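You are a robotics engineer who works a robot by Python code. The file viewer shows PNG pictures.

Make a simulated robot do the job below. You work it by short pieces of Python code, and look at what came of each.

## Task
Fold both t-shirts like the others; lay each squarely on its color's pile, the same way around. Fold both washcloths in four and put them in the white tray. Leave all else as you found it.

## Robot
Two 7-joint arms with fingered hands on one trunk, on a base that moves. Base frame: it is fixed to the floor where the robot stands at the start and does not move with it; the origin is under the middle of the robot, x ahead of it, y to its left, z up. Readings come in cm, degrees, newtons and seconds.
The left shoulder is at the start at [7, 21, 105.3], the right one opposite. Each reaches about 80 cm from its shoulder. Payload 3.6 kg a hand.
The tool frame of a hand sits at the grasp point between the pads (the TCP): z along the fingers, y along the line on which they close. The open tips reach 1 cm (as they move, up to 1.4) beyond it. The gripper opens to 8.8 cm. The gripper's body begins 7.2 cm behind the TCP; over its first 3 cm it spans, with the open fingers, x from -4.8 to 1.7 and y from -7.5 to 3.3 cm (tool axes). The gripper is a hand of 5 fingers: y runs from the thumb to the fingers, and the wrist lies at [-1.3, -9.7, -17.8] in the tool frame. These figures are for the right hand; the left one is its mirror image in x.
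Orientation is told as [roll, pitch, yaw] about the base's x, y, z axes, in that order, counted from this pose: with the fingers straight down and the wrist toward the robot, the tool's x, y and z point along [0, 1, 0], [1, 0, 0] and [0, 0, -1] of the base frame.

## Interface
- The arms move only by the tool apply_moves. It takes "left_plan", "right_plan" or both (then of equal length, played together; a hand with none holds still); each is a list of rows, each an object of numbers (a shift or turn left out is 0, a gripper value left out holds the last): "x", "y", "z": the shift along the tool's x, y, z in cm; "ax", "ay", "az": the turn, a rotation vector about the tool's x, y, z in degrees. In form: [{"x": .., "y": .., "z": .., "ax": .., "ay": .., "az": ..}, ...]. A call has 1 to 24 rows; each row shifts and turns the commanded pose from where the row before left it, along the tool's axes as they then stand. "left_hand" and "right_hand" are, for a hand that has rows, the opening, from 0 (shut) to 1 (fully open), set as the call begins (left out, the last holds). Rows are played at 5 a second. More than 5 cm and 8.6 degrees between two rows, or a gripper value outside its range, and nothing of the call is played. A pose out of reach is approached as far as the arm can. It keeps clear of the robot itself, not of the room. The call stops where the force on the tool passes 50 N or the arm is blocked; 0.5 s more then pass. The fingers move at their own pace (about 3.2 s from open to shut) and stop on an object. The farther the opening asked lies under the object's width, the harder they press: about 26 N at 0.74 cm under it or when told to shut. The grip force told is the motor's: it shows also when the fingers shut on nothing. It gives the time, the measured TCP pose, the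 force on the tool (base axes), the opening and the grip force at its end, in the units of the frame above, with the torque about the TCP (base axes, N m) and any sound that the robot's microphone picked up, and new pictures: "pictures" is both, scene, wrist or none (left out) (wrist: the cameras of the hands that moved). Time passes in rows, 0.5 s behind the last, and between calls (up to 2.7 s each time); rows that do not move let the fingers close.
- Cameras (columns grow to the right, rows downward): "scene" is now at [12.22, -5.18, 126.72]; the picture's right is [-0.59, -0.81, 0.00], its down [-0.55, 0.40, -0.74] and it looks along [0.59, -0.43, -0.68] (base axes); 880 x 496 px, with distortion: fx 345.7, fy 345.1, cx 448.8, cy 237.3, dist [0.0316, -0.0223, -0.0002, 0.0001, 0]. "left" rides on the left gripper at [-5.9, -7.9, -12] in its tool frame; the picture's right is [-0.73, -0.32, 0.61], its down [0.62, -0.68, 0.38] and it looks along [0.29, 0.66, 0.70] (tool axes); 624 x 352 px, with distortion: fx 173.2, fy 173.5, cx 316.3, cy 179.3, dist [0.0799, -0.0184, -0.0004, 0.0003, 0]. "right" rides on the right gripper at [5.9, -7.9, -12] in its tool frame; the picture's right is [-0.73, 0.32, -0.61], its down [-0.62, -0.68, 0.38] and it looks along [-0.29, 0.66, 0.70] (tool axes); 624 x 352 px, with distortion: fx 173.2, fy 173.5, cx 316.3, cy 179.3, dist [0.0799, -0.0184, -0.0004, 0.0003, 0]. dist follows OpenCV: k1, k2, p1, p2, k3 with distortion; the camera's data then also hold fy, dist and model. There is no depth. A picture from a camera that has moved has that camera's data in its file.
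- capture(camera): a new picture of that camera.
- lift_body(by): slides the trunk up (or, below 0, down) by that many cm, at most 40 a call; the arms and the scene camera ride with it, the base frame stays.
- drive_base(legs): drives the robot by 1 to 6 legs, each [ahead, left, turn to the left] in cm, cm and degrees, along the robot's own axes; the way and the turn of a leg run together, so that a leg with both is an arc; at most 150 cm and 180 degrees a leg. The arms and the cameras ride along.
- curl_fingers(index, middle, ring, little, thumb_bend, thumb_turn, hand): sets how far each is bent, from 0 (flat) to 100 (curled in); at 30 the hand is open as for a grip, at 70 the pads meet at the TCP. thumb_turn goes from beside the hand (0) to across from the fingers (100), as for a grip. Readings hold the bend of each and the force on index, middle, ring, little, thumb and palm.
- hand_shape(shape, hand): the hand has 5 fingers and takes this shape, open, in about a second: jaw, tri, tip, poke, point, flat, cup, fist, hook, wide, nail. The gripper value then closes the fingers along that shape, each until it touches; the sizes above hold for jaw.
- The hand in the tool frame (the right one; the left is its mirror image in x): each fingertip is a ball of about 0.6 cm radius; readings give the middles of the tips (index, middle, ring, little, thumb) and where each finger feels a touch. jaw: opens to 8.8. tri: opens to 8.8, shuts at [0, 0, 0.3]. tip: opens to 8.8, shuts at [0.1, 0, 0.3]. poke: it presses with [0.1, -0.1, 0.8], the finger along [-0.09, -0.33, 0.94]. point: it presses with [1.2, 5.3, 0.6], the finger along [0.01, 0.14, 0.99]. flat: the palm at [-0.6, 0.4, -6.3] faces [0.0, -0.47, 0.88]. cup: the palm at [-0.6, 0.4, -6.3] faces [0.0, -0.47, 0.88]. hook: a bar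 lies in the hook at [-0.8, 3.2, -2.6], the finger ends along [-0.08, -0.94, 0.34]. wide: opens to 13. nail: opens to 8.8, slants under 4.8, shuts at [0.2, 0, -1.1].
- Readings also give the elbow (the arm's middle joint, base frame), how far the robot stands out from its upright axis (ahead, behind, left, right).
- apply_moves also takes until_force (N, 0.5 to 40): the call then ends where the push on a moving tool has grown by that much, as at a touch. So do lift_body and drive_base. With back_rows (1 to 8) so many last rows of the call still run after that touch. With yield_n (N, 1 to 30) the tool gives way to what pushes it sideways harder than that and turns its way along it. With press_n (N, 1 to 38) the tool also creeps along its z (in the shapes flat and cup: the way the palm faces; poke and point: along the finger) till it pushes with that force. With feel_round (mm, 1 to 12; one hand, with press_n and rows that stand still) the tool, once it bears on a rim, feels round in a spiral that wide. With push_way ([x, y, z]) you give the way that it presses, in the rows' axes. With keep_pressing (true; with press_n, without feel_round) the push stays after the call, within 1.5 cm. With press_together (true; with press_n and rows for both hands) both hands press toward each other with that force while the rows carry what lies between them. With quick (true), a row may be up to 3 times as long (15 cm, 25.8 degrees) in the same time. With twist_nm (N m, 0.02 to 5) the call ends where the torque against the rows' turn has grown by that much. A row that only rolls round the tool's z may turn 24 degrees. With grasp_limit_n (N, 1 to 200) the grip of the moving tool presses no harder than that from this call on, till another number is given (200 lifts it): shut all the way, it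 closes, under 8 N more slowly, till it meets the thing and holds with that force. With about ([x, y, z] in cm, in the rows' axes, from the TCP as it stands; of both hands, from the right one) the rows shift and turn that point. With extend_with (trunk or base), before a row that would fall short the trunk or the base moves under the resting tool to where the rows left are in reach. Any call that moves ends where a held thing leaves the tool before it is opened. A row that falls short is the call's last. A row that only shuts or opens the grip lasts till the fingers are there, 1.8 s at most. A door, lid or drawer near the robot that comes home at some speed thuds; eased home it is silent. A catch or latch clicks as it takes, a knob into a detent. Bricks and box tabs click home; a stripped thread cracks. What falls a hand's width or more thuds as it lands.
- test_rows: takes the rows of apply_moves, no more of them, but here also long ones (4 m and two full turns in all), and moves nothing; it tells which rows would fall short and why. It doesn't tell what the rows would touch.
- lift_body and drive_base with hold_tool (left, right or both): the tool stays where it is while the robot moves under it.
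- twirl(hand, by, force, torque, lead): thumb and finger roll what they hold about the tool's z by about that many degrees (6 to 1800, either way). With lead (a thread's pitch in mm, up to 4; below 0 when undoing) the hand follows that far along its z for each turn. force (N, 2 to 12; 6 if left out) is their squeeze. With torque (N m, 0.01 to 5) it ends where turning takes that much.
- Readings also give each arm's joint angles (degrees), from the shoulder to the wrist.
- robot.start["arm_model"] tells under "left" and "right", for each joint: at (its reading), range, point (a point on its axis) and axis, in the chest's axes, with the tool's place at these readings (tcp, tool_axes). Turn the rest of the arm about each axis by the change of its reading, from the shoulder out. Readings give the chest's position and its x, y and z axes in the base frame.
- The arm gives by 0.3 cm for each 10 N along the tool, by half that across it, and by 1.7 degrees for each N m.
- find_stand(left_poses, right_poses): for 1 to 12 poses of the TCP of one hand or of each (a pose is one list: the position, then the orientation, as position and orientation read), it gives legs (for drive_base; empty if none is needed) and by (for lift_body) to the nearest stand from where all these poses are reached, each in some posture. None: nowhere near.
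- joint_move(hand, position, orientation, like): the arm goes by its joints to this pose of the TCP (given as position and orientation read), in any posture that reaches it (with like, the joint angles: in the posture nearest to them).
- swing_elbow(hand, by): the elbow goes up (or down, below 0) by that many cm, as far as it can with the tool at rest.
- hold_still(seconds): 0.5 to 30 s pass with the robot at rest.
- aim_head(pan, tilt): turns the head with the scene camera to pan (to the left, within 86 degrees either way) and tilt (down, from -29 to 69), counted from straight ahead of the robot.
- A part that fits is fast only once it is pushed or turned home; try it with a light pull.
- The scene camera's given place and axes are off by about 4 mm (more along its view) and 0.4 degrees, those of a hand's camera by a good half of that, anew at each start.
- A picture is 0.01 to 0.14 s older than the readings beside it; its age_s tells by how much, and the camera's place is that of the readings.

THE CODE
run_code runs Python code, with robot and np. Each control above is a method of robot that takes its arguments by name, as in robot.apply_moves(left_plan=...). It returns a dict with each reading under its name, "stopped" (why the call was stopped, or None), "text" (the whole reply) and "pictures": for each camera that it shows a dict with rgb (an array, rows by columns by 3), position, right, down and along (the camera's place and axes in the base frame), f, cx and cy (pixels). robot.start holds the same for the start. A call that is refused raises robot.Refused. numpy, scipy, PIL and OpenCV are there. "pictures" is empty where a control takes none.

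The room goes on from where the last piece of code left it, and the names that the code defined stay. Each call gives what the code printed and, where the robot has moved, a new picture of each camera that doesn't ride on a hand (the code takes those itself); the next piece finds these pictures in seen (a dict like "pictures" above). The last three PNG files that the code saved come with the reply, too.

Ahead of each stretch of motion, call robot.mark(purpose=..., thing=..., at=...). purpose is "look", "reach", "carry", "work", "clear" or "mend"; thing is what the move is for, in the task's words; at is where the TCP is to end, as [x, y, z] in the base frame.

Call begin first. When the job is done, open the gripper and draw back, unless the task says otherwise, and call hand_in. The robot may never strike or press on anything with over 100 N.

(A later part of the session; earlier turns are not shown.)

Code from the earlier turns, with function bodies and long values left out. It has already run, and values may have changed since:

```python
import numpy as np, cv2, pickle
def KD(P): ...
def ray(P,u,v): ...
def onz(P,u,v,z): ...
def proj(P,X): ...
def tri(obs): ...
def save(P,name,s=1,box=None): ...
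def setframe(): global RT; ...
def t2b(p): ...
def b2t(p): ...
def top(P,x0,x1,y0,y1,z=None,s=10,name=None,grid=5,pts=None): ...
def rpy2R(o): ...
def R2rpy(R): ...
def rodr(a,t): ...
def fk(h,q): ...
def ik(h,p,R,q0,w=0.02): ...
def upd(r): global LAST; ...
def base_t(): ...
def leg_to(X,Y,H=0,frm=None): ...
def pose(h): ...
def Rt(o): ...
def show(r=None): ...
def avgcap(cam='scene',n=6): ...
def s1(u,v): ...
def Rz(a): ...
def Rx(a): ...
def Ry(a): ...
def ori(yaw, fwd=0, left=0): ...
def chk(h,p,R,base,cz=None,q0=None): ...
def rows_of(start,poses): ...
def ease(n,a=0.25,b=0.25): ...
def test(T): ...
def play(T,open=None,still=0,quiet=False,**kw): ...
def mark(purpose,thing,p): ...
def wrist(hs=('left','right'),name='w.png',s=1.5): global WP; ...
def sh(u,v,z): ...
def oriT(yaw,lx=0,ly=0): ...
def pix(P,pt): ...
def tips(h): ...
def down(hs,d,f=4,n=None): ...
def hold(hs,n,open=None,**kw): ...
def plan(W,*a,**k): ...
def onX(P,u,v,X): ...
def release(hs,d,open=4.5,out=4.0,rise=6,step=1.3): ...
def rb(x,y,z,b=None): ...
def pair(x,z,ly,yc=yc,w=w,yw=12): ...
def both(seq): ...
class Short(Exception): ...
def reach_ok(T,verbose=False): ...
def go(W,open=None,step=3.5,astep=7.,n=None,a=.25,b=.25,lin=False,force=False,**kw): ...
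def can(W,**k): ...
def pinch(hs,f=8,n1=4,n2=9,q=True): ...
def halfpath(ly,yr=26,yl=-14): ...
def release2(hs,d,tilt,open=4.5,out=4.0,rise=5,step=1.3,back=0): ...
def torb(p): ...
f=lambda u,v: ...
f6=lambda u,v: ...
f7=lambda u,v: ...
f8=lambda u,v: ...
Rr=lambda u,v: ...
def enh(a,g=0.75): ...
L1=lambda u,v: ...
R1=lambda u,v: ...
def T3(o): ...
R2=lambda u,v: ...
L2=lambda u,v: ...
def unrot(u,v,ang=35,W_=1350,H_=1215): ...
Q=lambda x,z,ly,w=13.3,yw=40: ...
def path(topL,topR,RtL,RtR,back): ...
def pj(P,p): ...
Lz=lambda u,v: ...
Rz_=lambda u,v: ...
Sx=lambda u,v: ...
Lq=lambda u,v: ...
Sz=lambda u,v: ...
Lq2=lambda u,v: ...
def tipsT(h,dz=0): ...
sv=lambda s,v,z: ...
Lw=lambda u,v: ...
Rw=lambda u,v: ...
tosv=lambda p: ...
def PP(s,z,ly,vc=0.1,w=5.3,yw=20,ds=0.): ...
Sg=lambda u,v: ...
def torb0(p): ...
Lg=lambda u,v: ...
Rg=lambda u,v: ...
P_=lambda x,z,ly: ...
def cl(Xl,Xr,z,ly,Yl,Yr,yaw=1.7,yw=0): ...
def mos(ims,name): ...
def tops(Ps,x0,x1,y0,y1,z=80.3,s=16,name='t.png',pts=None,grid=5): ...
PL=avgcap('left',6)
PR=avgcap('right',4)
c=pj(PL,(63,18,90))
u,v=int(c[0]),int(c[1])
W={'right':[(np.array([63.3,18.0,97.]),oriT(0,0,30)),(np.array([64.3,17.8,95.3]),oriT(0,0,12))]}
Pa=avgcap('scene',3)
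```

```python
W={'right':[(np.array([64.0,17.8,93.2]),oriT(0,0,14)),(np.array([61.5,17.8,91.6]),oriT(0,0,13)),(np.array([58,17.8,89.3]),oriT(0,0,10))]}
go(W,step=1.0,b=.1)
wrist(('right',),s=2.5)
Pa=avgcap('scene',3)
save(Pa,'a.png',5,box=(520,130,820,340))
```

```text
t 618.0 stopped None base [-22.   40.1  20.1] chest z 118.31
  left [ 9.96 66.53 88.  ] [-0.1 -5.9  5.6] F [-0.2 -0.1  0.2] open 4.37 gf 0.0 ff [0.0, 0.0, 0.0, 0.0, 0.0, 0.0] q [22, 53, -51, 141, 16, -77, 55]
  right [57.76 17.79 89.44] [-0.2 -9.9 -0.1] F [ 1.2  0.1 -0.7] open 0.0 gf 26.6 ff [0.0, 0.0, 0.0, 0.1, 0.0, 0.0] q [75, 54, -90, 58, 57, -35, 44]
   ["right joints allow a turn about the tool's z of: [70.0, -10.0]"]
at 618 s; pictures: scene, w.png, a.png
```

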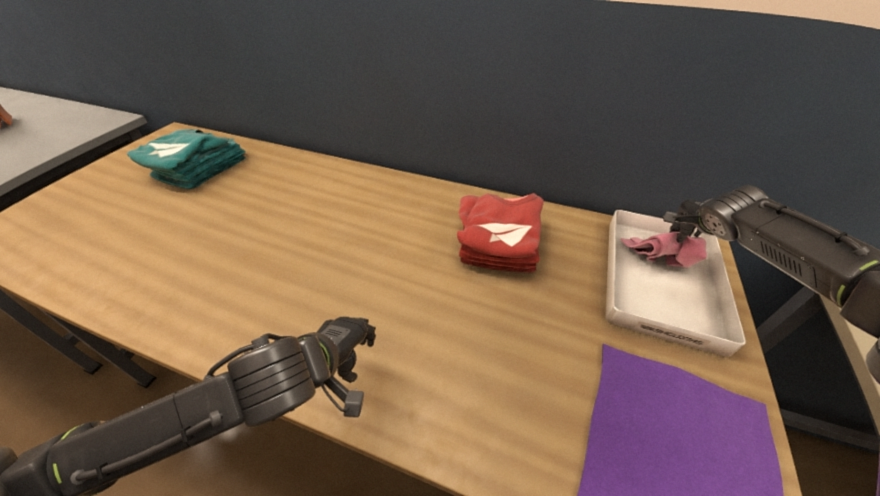

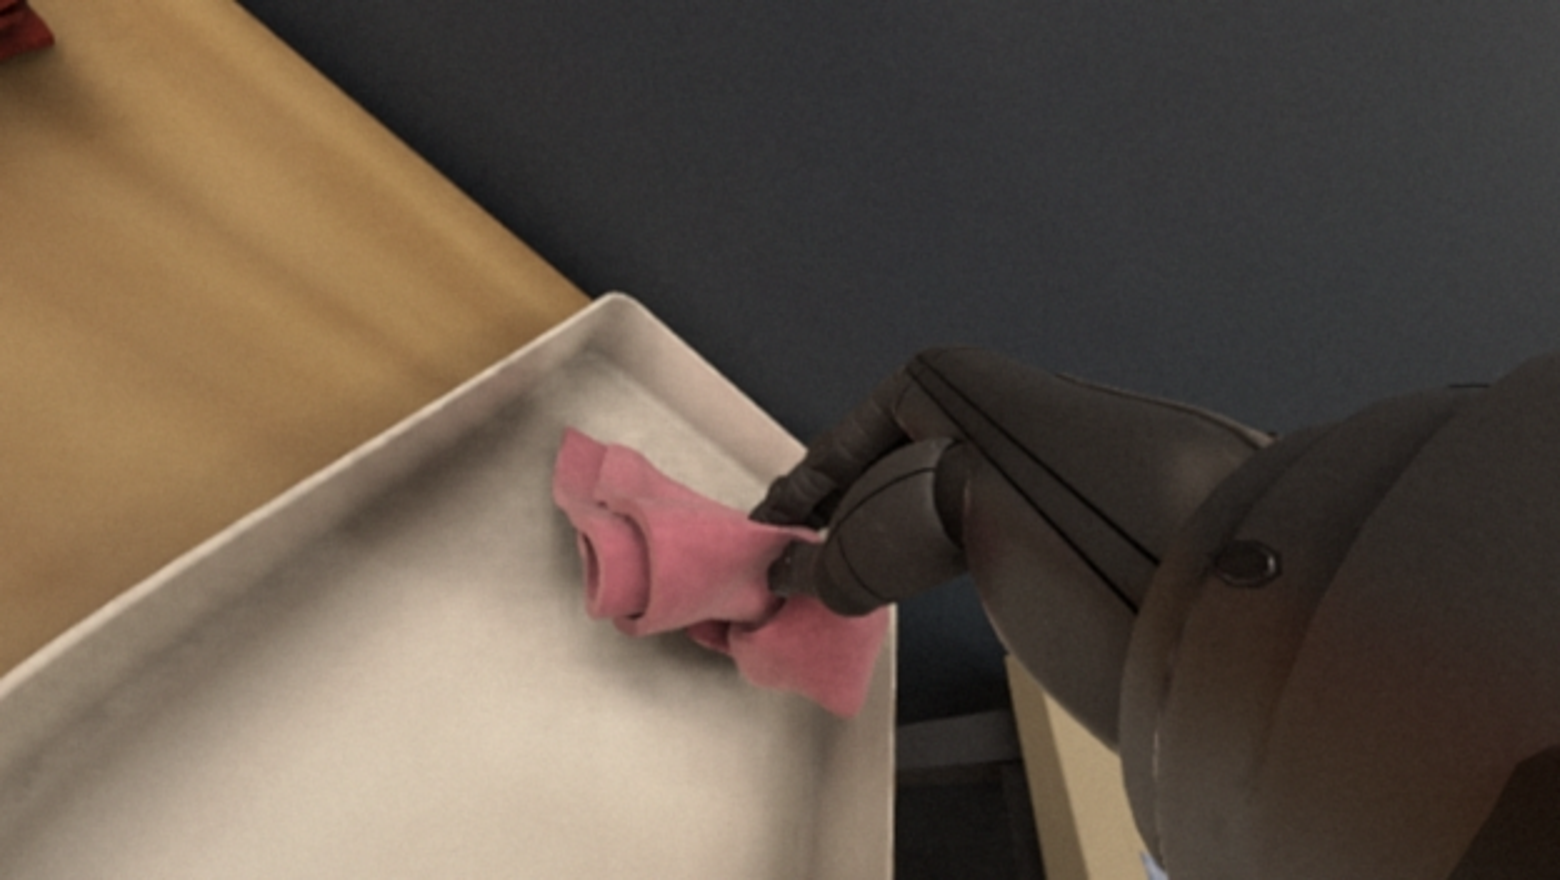

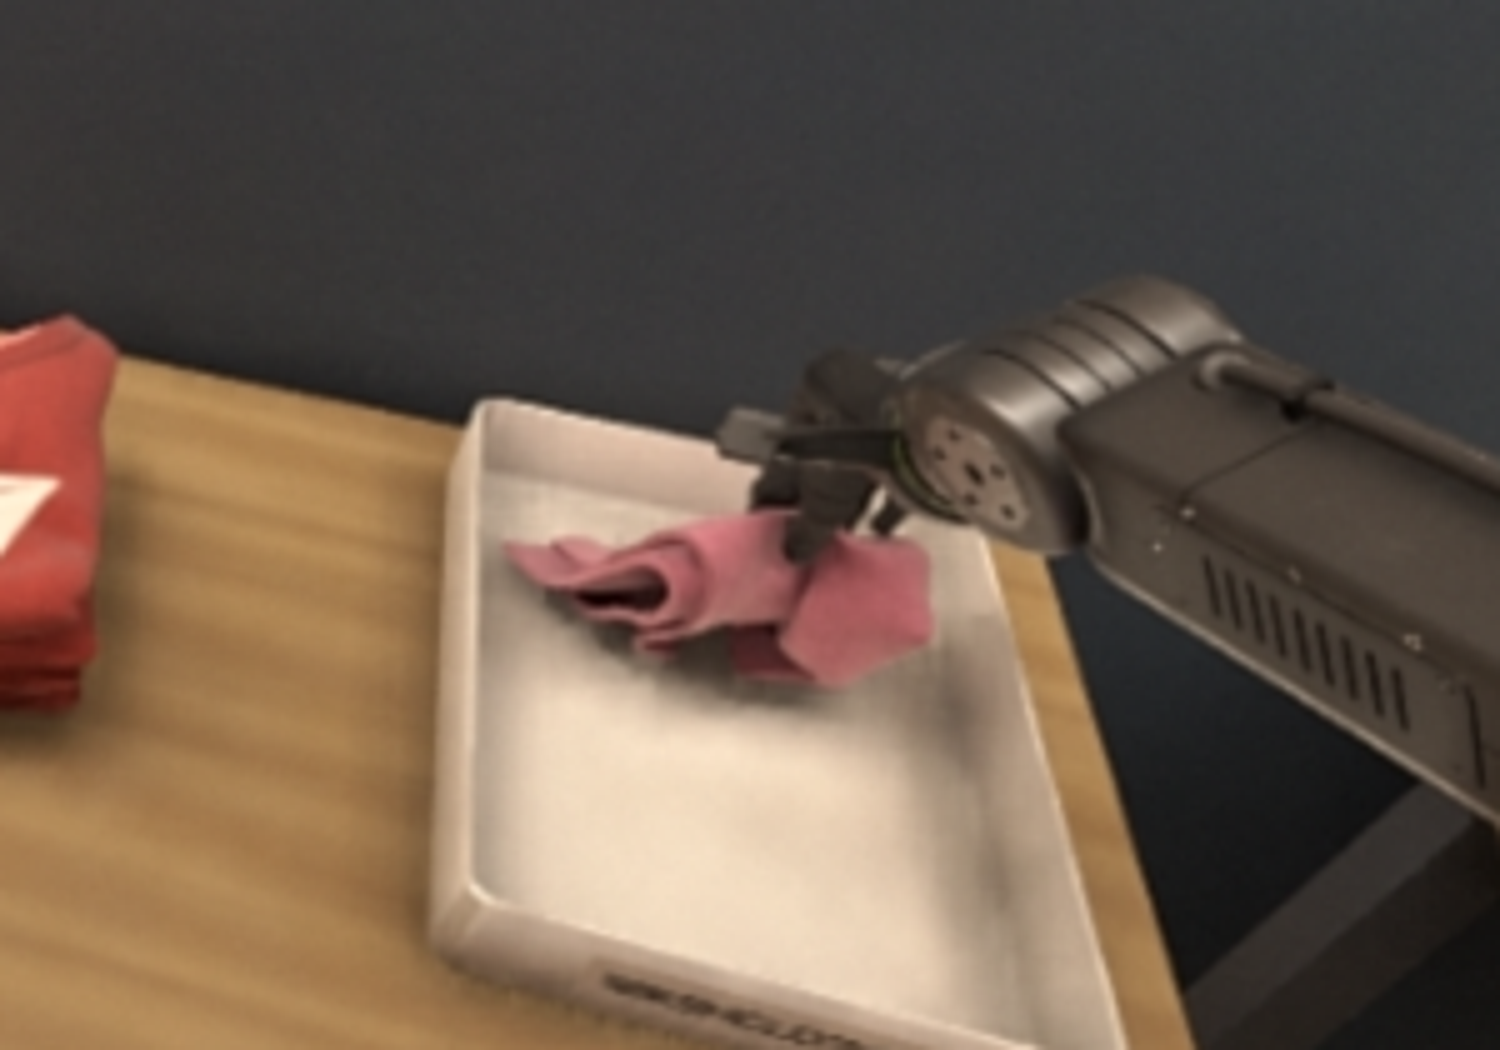

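```python
W={'right':[(np.array([54.5,17.8,88.3]),oriT(0,0,10)),(np.array([51.5,17.8,86.3]),oriT(0,0,12))]}
go(W,step=1.0,a=.1,b=.1)
wrist(('right',),s=2.5)
Pa=avgcap('scene',3)
save(Pa,'a.png',5,box=(520,130,820,340))
```

```text
t 620.2 stopped None base [-22.   40.1  20.1] chest z 118.18
  left [ 9.96 66.53 88.01] [ 0.  -5.9  5.6] F [-0.4 -0.3 -0.1] open 4.37 gf 0.0 ff [0.0, 0.1, 0.0, 0.0, 0.1, 0.0] q [22, 53, -51, 141, 16, -77, 55]
  right [51.46 17.87 86.36] [  0.2 -11.6  -0.1] F [ 1.1  0.5 -0.4] open 0.0 gf 25.9 ff [0.0, 0.0, 0.1, 0.0, 0.1, 0.1] q [70, 65, -92, 80, 36, -37, 68]
   ["right joints allow a turn about the tool's z of: [100.0, -20.0]"]
at 620 s; pictures: scene, w.png, a.png
```

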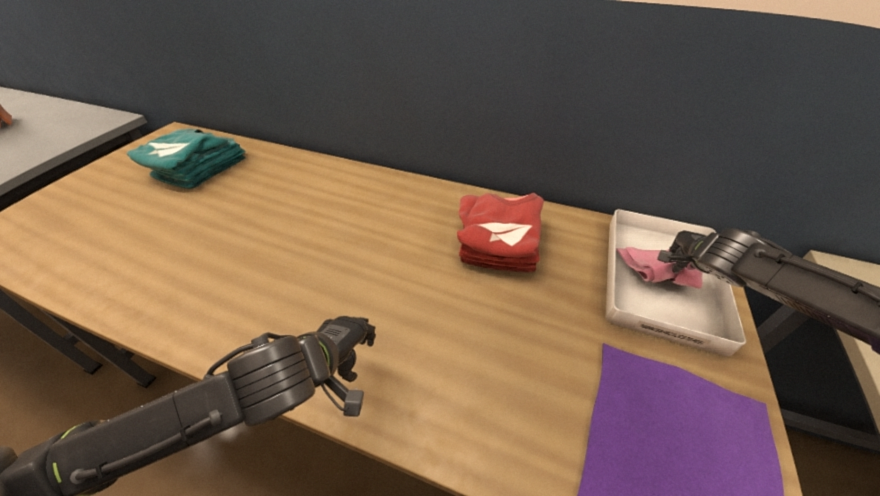

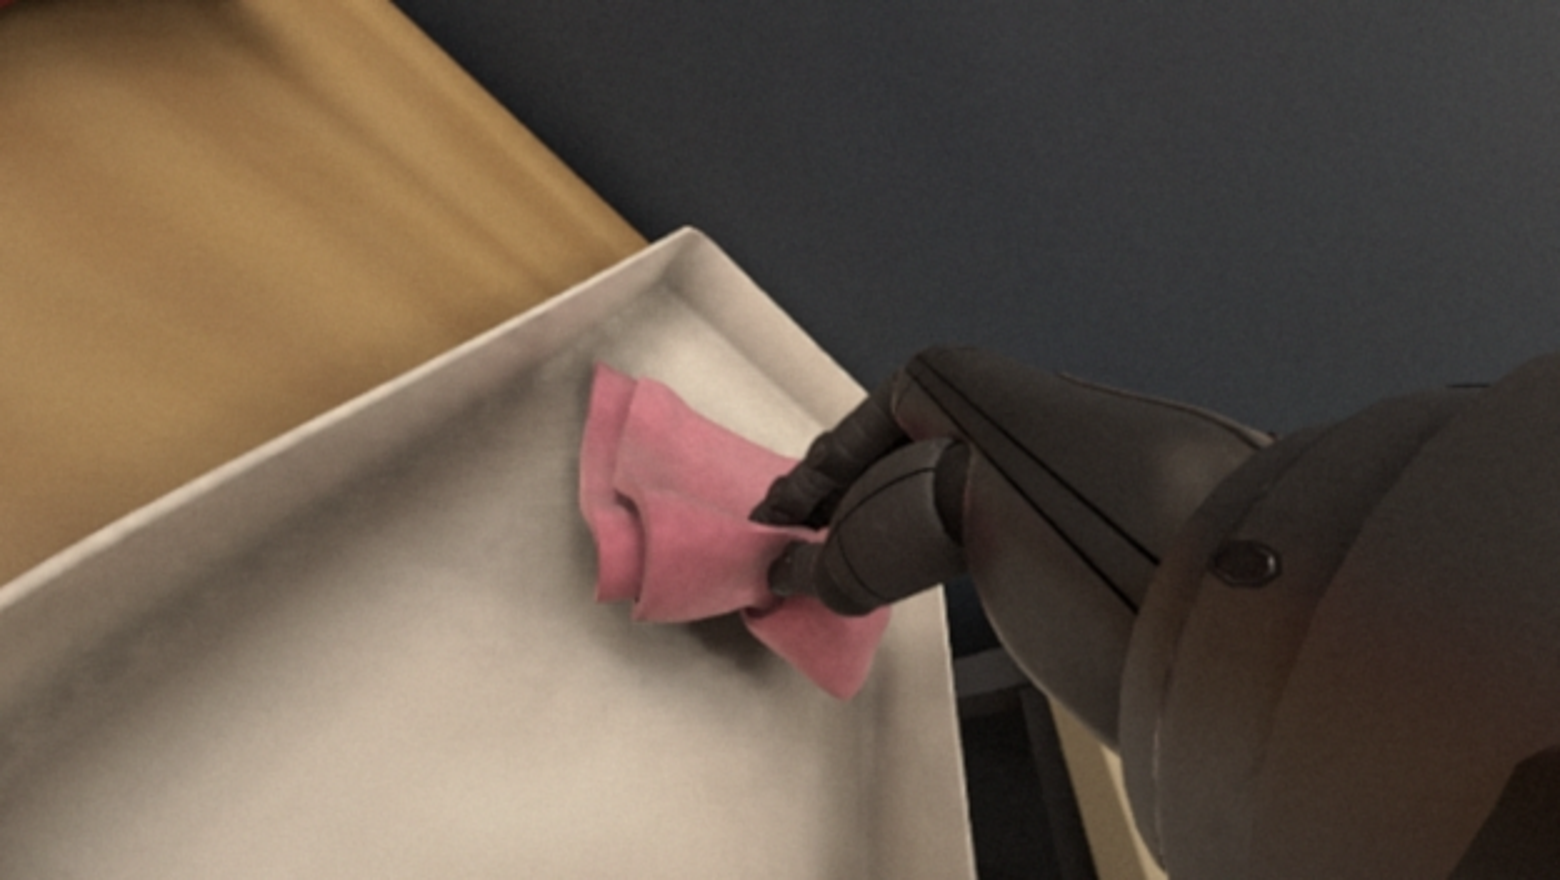

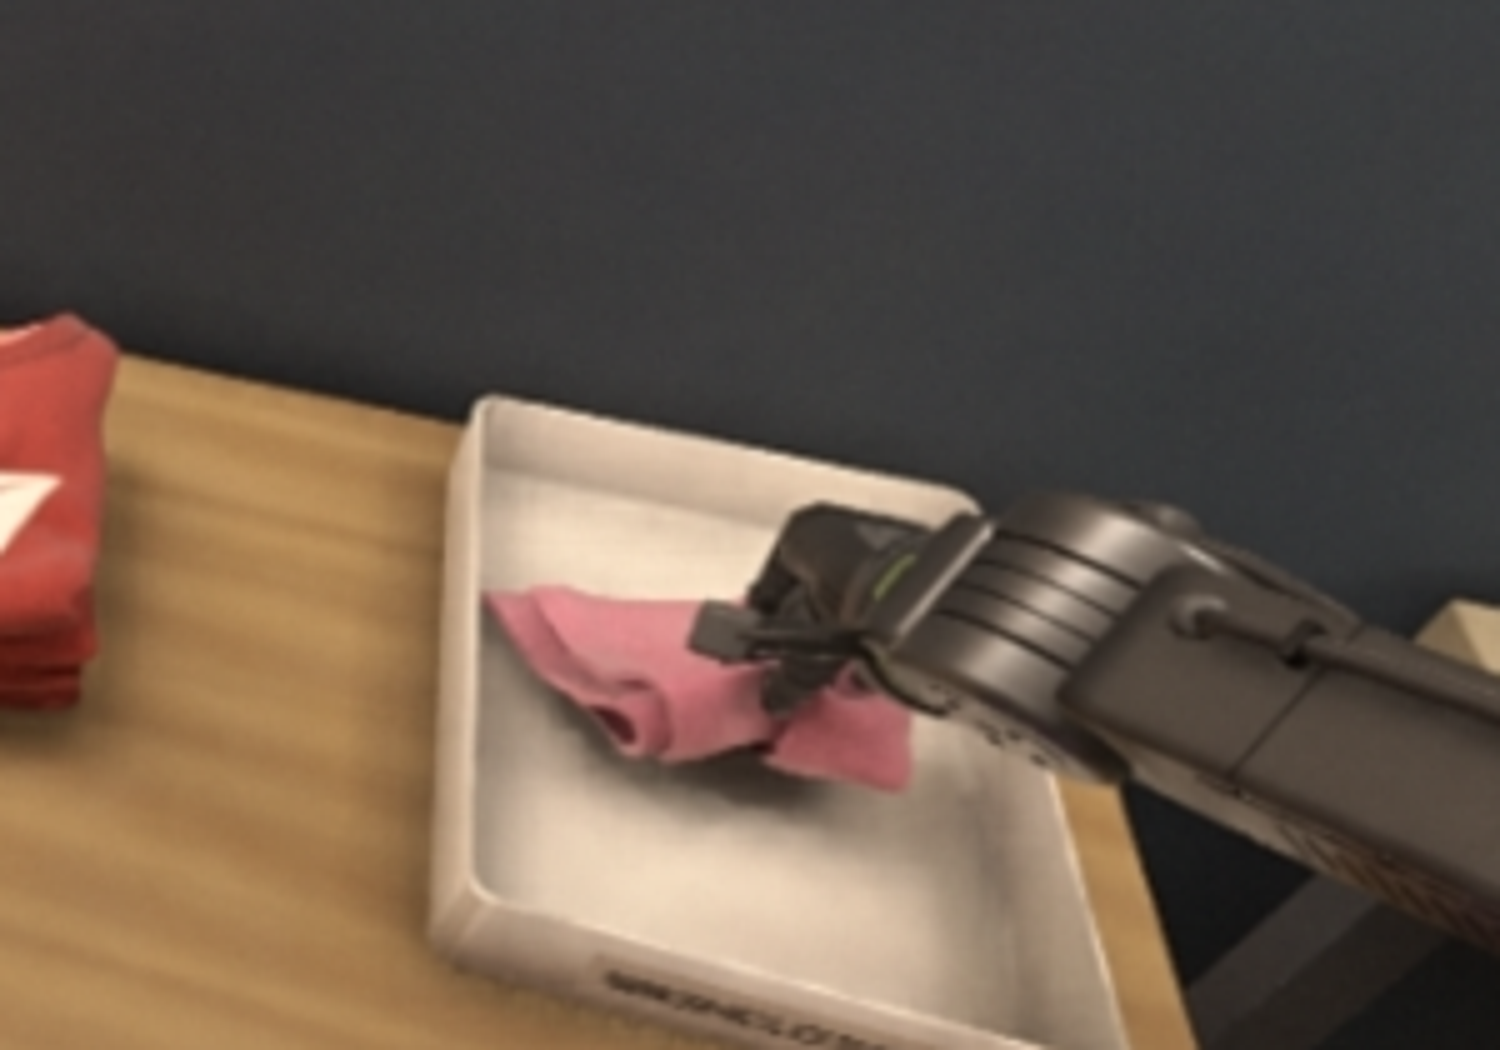

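```python
mark('carry','pink washcloth',(42,17.5,83.3))
W={'right':[(np.array([47.5,17.6,84.8]),oriT(0,0,14)),(np.array([44.5,17.4,83.8]),oriT(0,0,14)),(np.array([42.5,17.3,83.4]),oriT(0,0,12))]}
go(W,step=1.0,a=.1,b=.2)
wrist(('right',),s=2.5)
Pa=avgcap('scene',3)
save(Pa,'a.png',5,box=(560,180,820,380))
PR=avgcap('right',3)
tops([PR,Pa],30,75,0,36,z=81.5,s=16)
```

```text
t 622.7 stopped None base [-22.   40.1  20.2] chest z 118.18
  left [ 9.94 66.55 88.  ] [-0.1 -5.9  5.6] F [-0.4 -0.2  0.2] open 4.37 gf 0.0 ff [0.0, 0.0, 0.0, 0.1, 0.1, 0.0] q [22, 53, -51, 141, 16, -77, 55]
  right [42.55 17.28 83.46] [ -0.3 -12.7   0.2] F [2.2 0.6 2.6] open 0.0 gf 26.3 ff [0.0, 0.0, 0.1, 0.1, 0.0, 0.1] q [59, 75, -89, 101, 16, -42, 88]
   ["right joints allow a turn about the tool's z of: [50.0, -30.0]"]
at 623 s; pictures: scene, w.png, a.png, t.png
```

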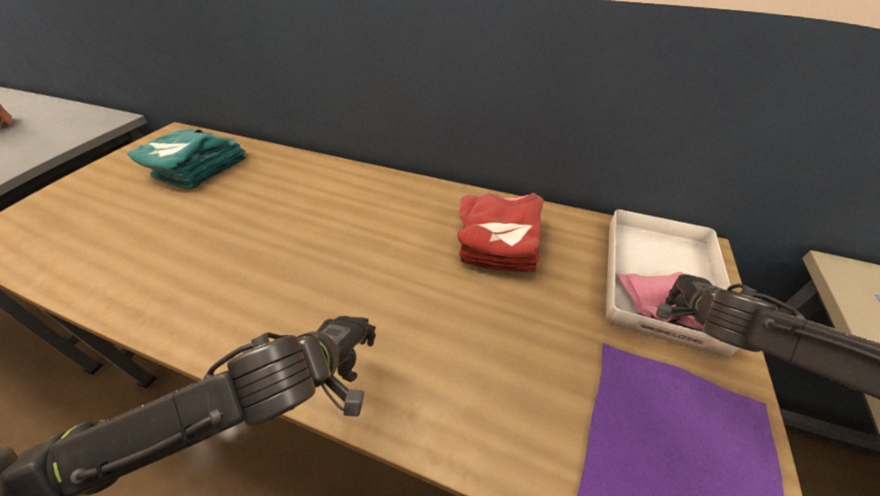

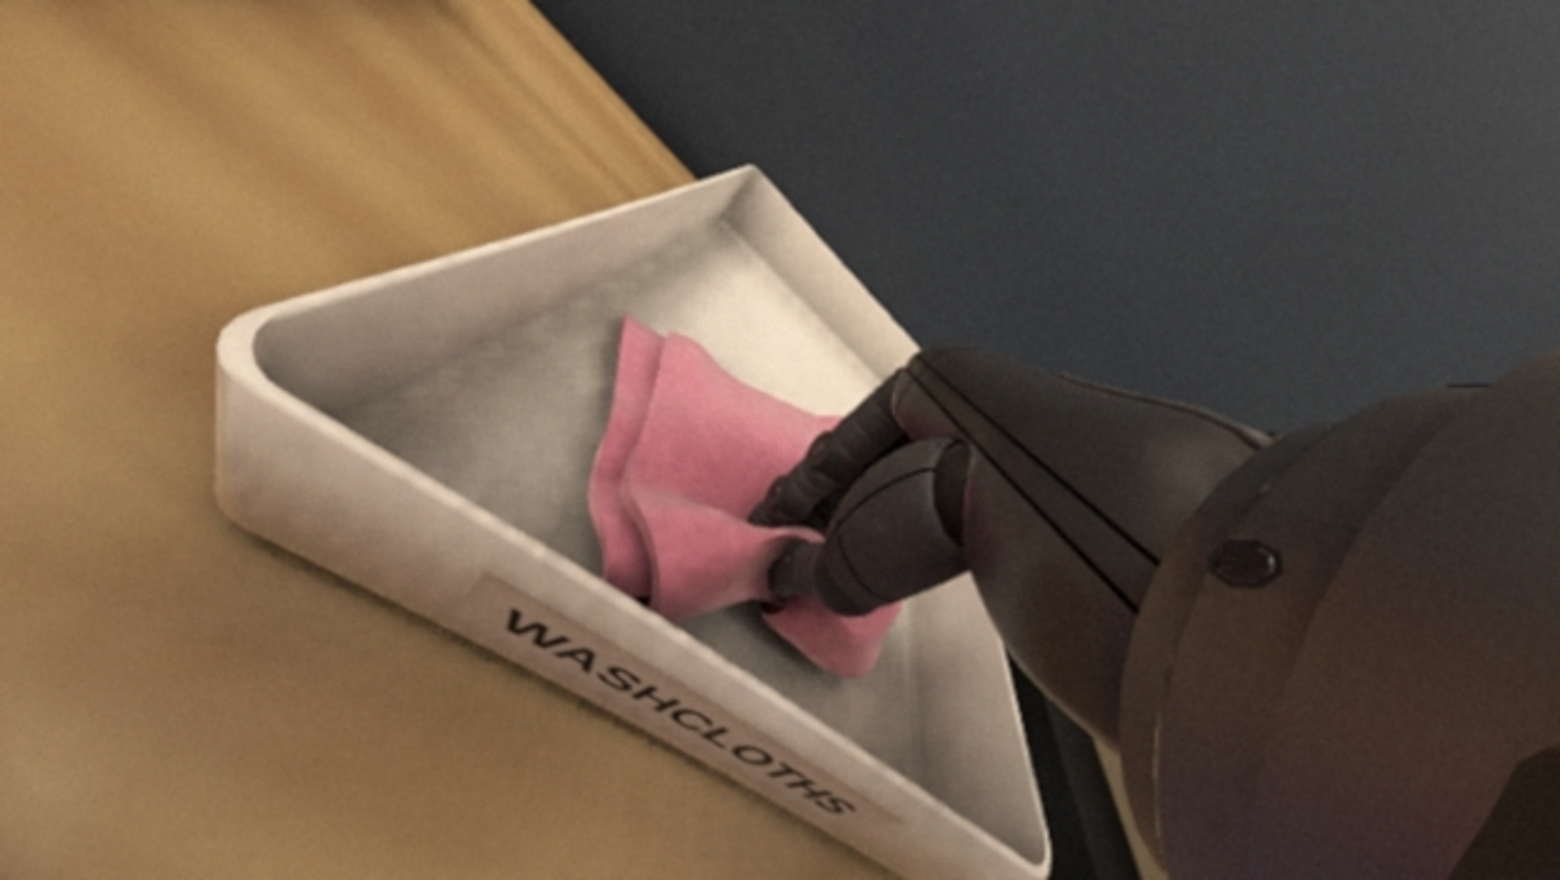

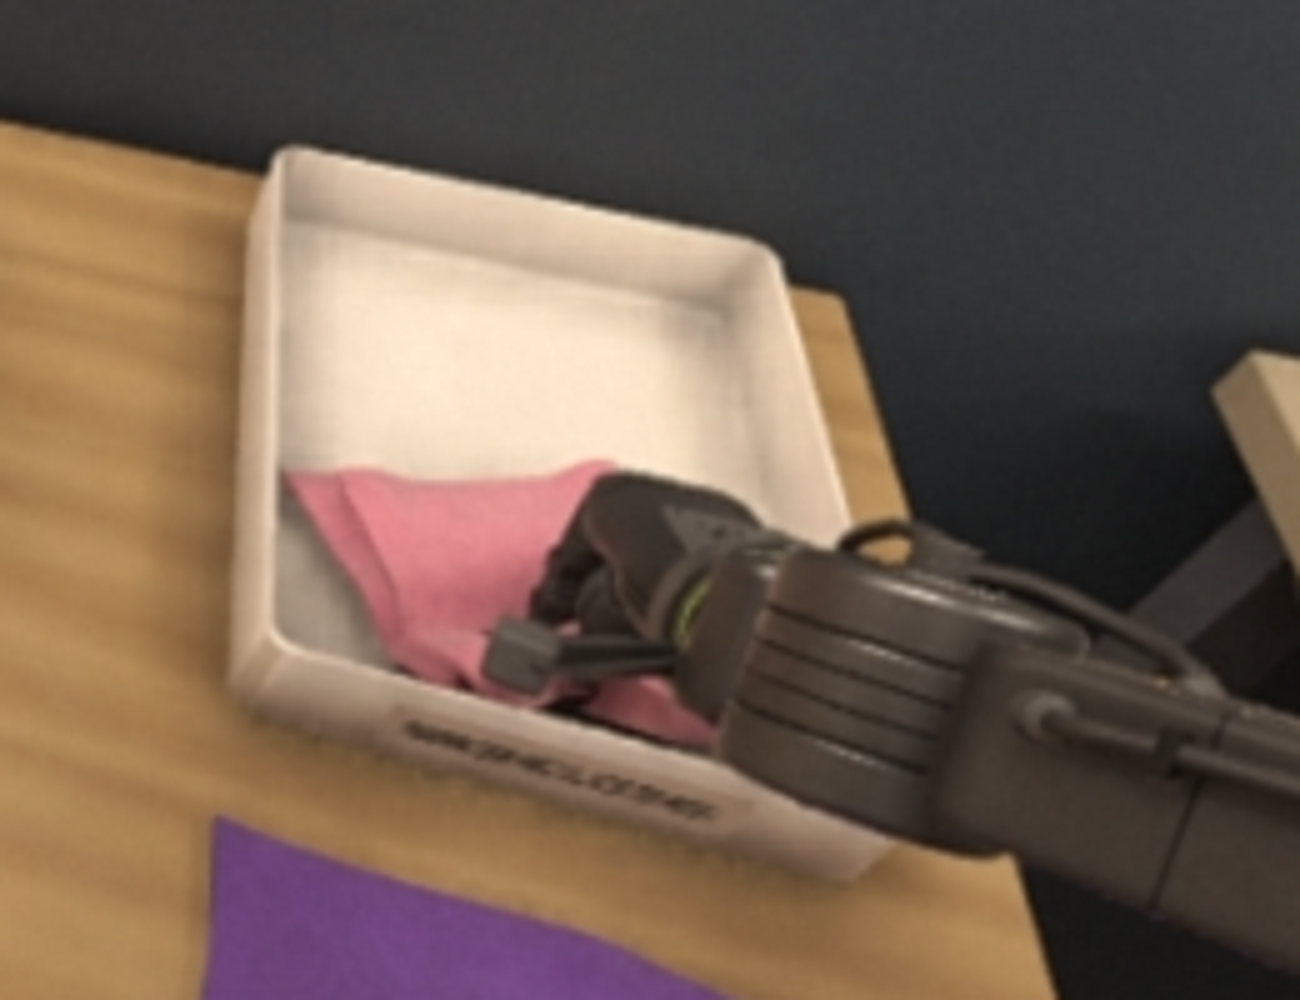

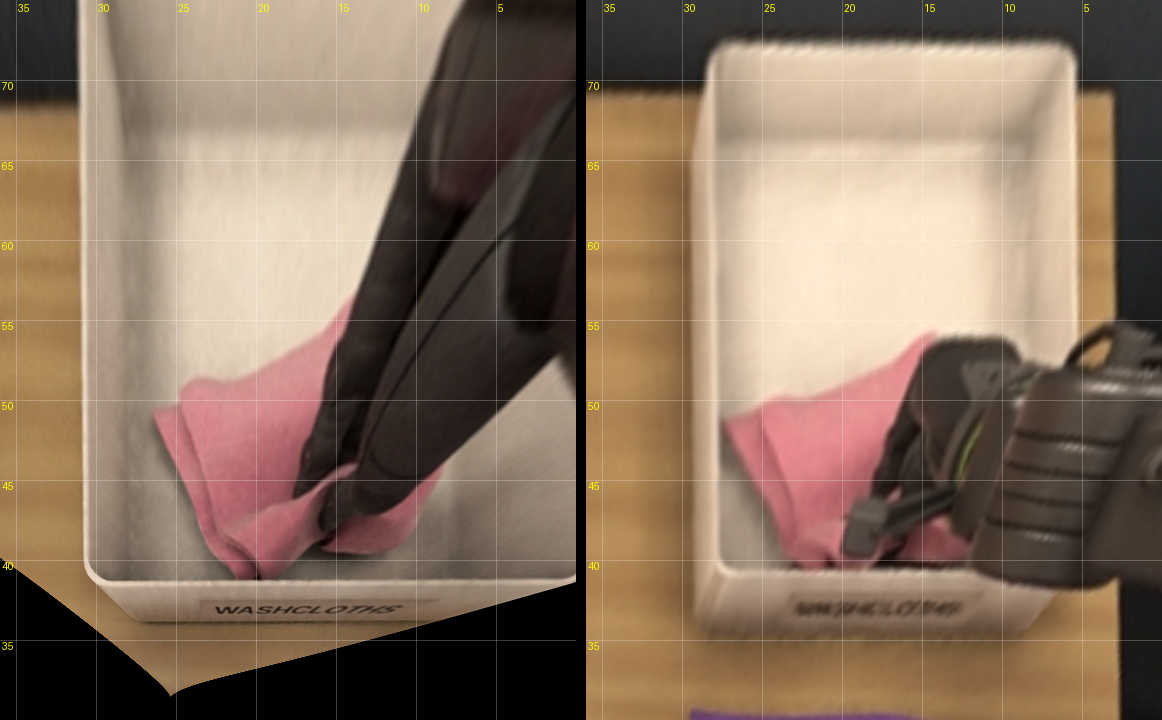

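```python
mark('clear','pink washcloth',(38,17.3,94))
W={'right':[(np.array([42.3,17.3,83.9]),oriT(0,0,10)),(np.array([41.6,17.3,84.6]),oriT(0,0,6)),(np.array([40.5,17.3,86.5]),oriT(0,0,4)),(np.array([39,17.0,93]),oriT(0,0,2))]}
go(W,open=3.4,step=.9,a=.55,b=.12)
wrist(('right',),s=2.5)
Pa=avgcap('scene',3)
save(Pa,'a.png',5,box=(560,180,820,380))
PR=avgcap('right',3)
tops([PR,Pa],30,75,0,36,z=81.8,s=16)
```

```text
t 626.1 stopped None base [-22.   40.1  20.1] chest z 118.18
  left [ 9.96 66.53 88.  ] [ 0.  -5.9  5.6] F [-0.   0.1  0. ] open 4.37 gf 0.0 ff [0.1, 0.1, 0.0, 0.0, 0.0, 0.0] q [22, 53, -51, 141, 16, -77, 55]
  right [39.05 16.95 92.87] [-0.1 -1.9 -0. ] F [ 0.4 -0.2 -0.7] open 3.47 gf 0.1 ff [0.0, 0.0, 0.1, 0.1, 0.0, 0.1] q [70, 84, -83, 112, 48, -56, 63]
   ["right joints allow a turn about the tool's z of: [30.0, -110.0]"]
at 626 s; pictures: scene, w.png, a.png, t.png
```

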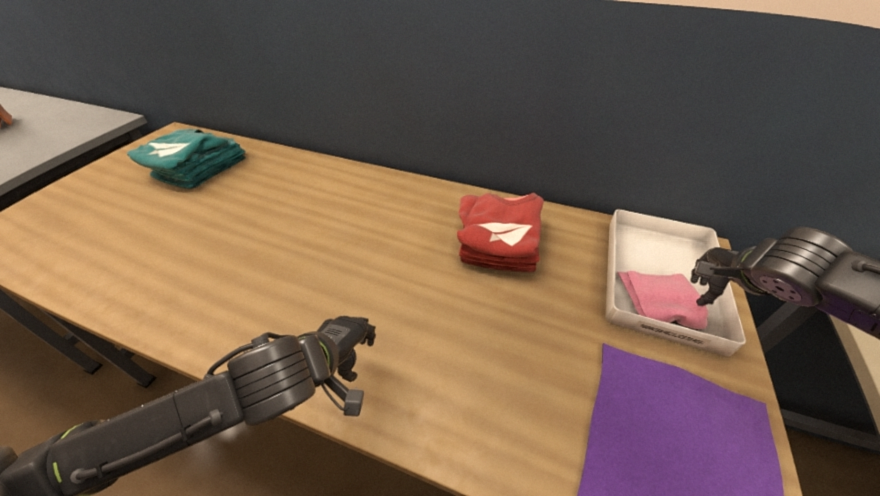

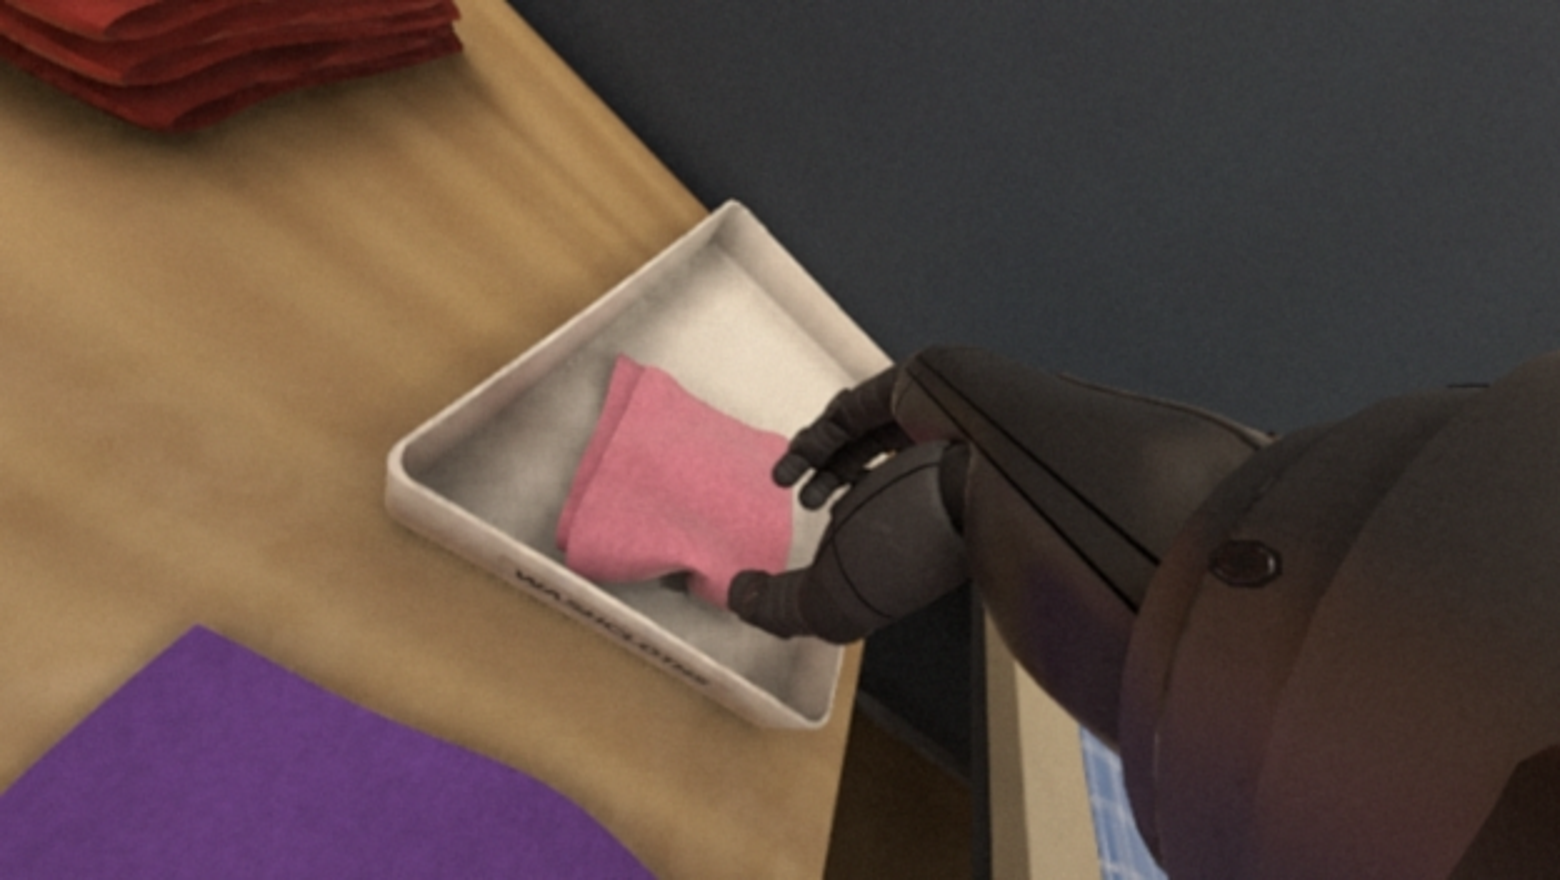

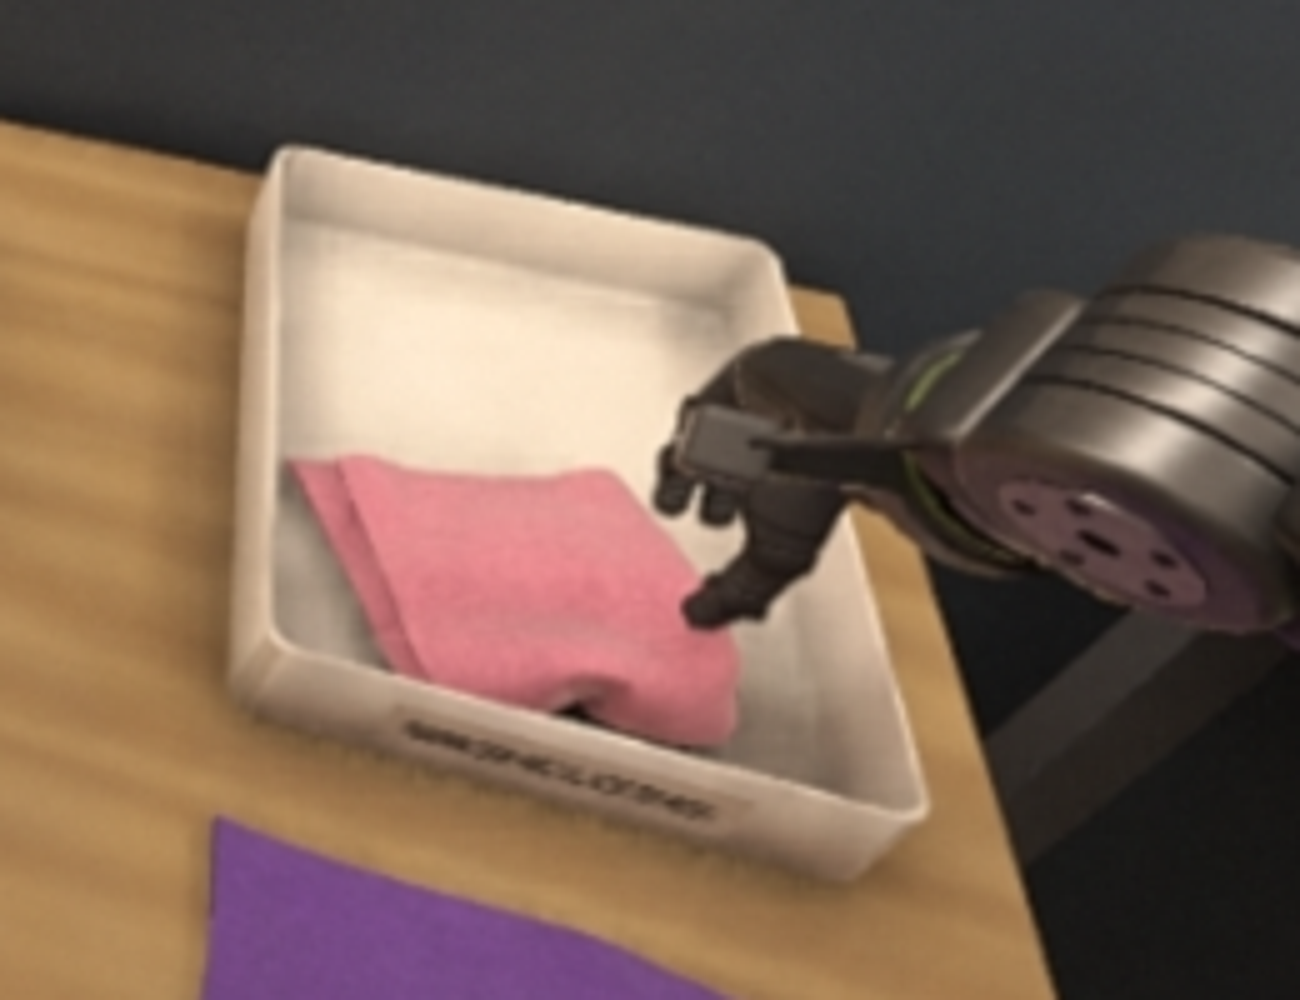

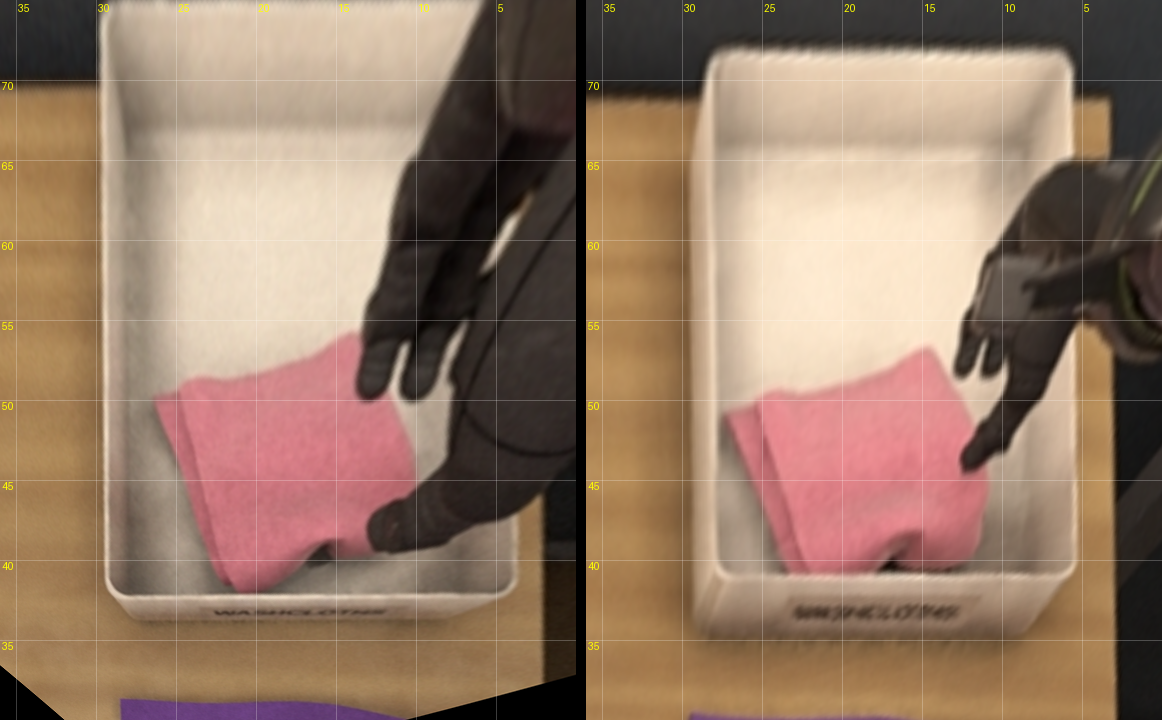

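```python
PR=avgcap('right',8);Pa=avgcap('scene',8)
save(PR,'r.png',10,box=(205,130,335,260))
save(Pa,'a.png',12,box=(610,260,720,340))
```

```text
at 626 s; pictures: r.png, a.png
```

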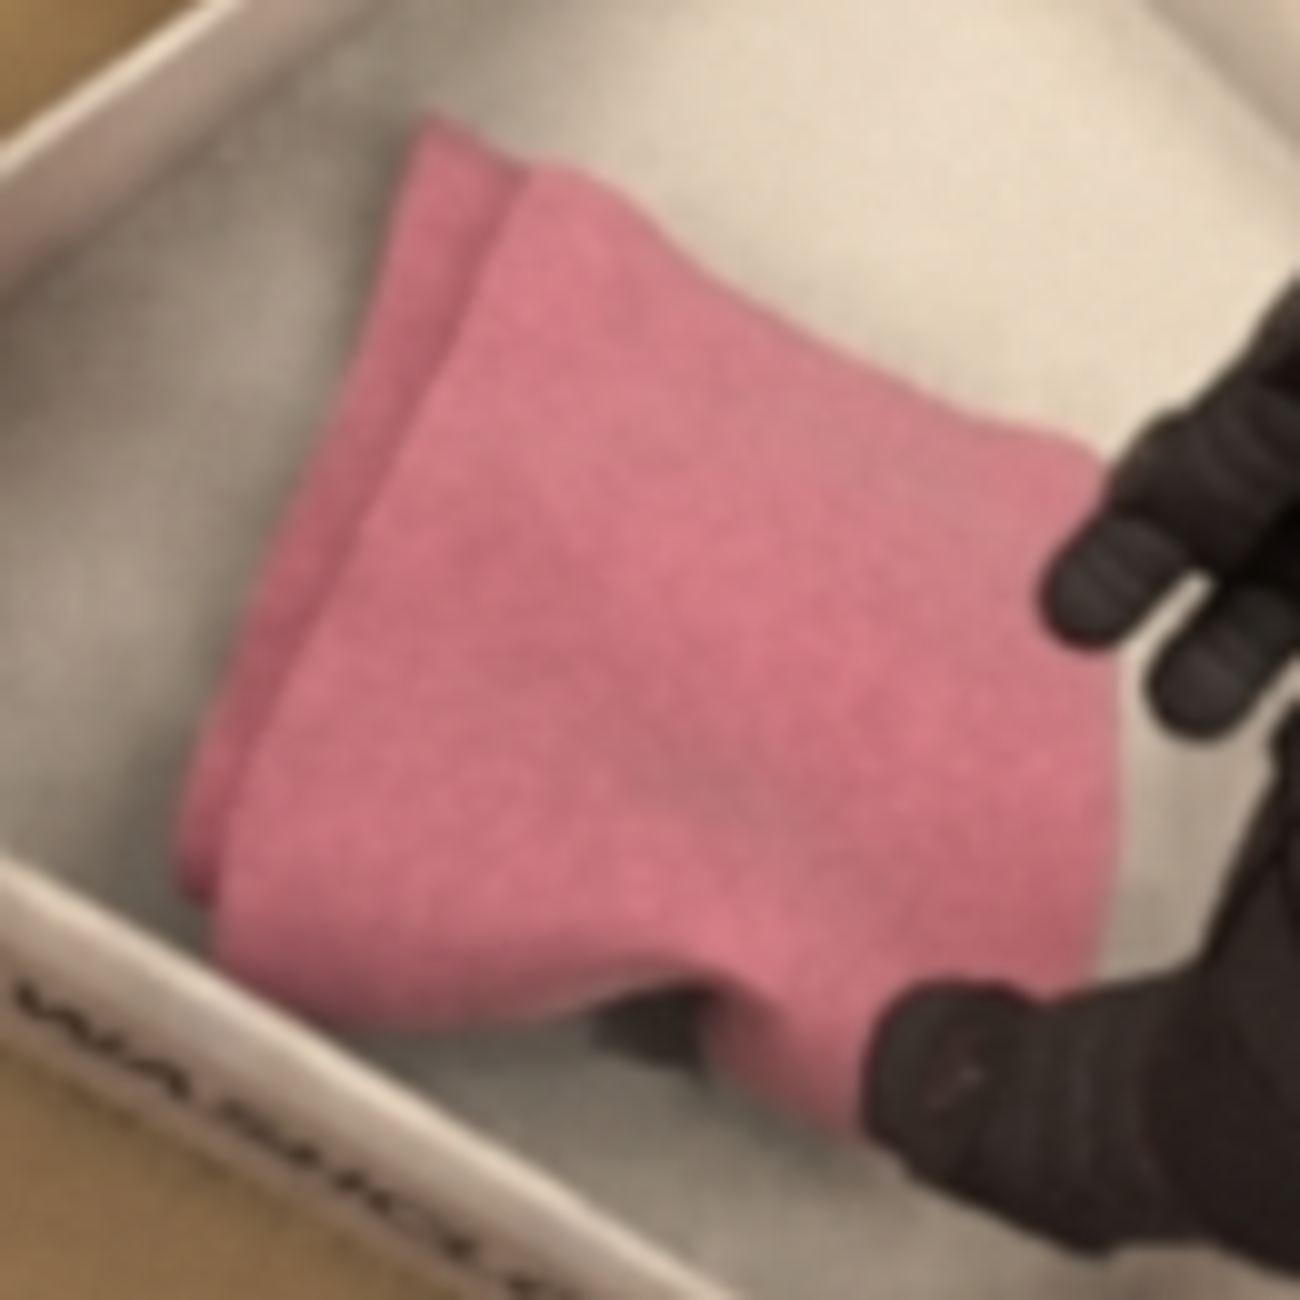

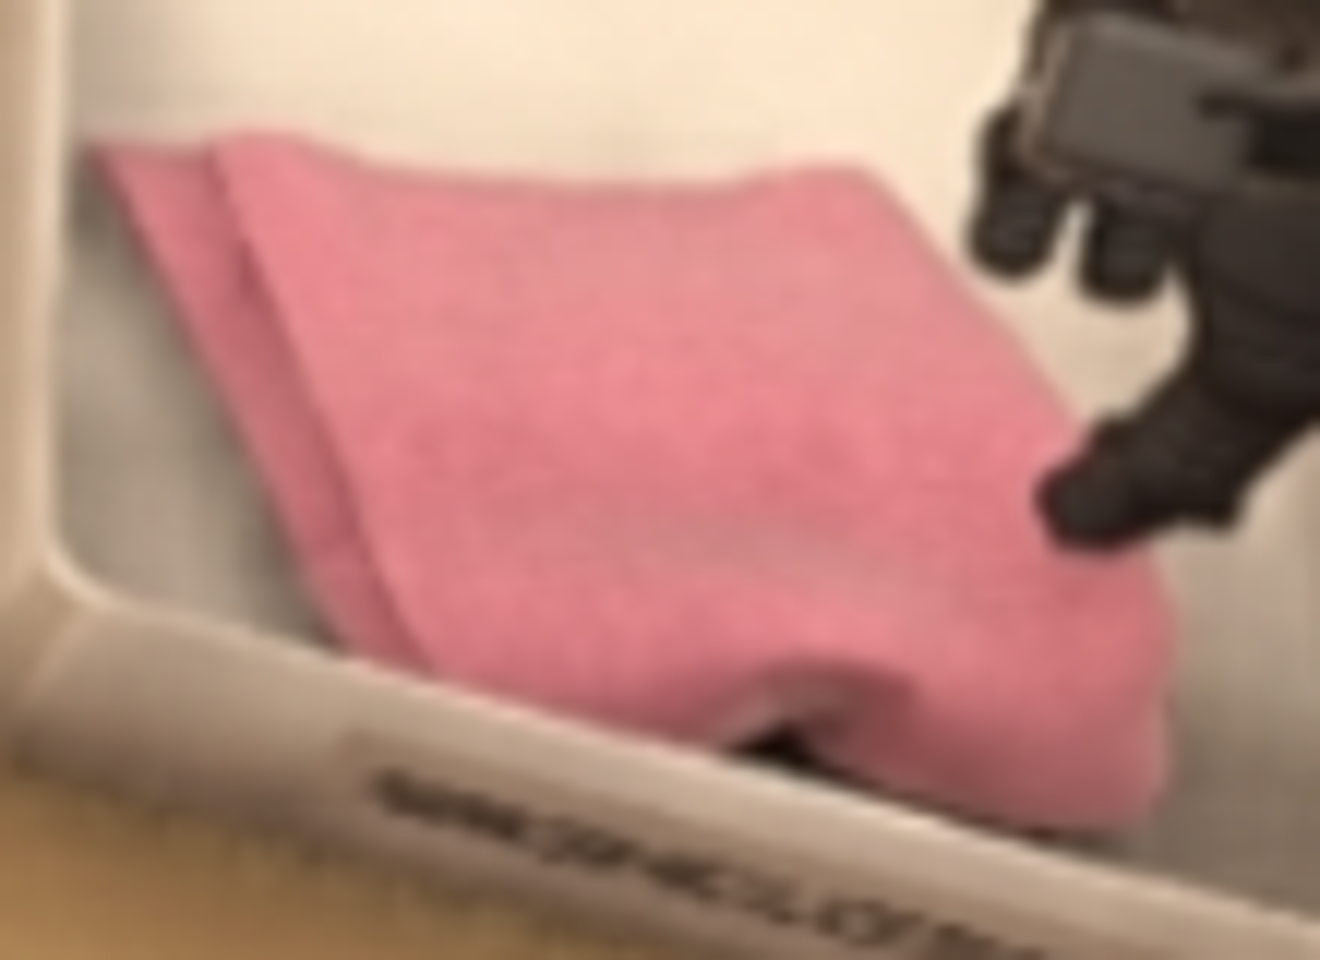

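```python
for nm,(us,vs),(uw,vw) in (('corner2',(92,147),(432,112)),('corner1',(210,140),(530,165)),('far right',(862,165),(1085,440)),('arch top',(815,660),(680,955)),('arch under',(790,728),(680,990)),('rim corner',(95,600),(-400,605))):
    print(nm,T3([(Pa,610+us/12,260+vs/12),(PR,205+uw/10,130+vw/10)]))
```

```text
corner2 (array([51.8, 26.6, 79.4]), [0.32, 0.32])
corner1 (array([51.6, 24.8, 80.4]), [0.21, 0.21])
far right (array([57.1, 12.8, 78.7]), [0.31, 0.31])
arch top (array([40.8, 16.5, 82.6]), [0.15, 0.15])
arch under (array([41.7, 15.5, 79.8]), [0.27, 0.27])
rim corner (array([37.3, 27.6, 83.6]), [0.03, 0.03])
at 626 s; pictures: none, as the robot has not moved
```

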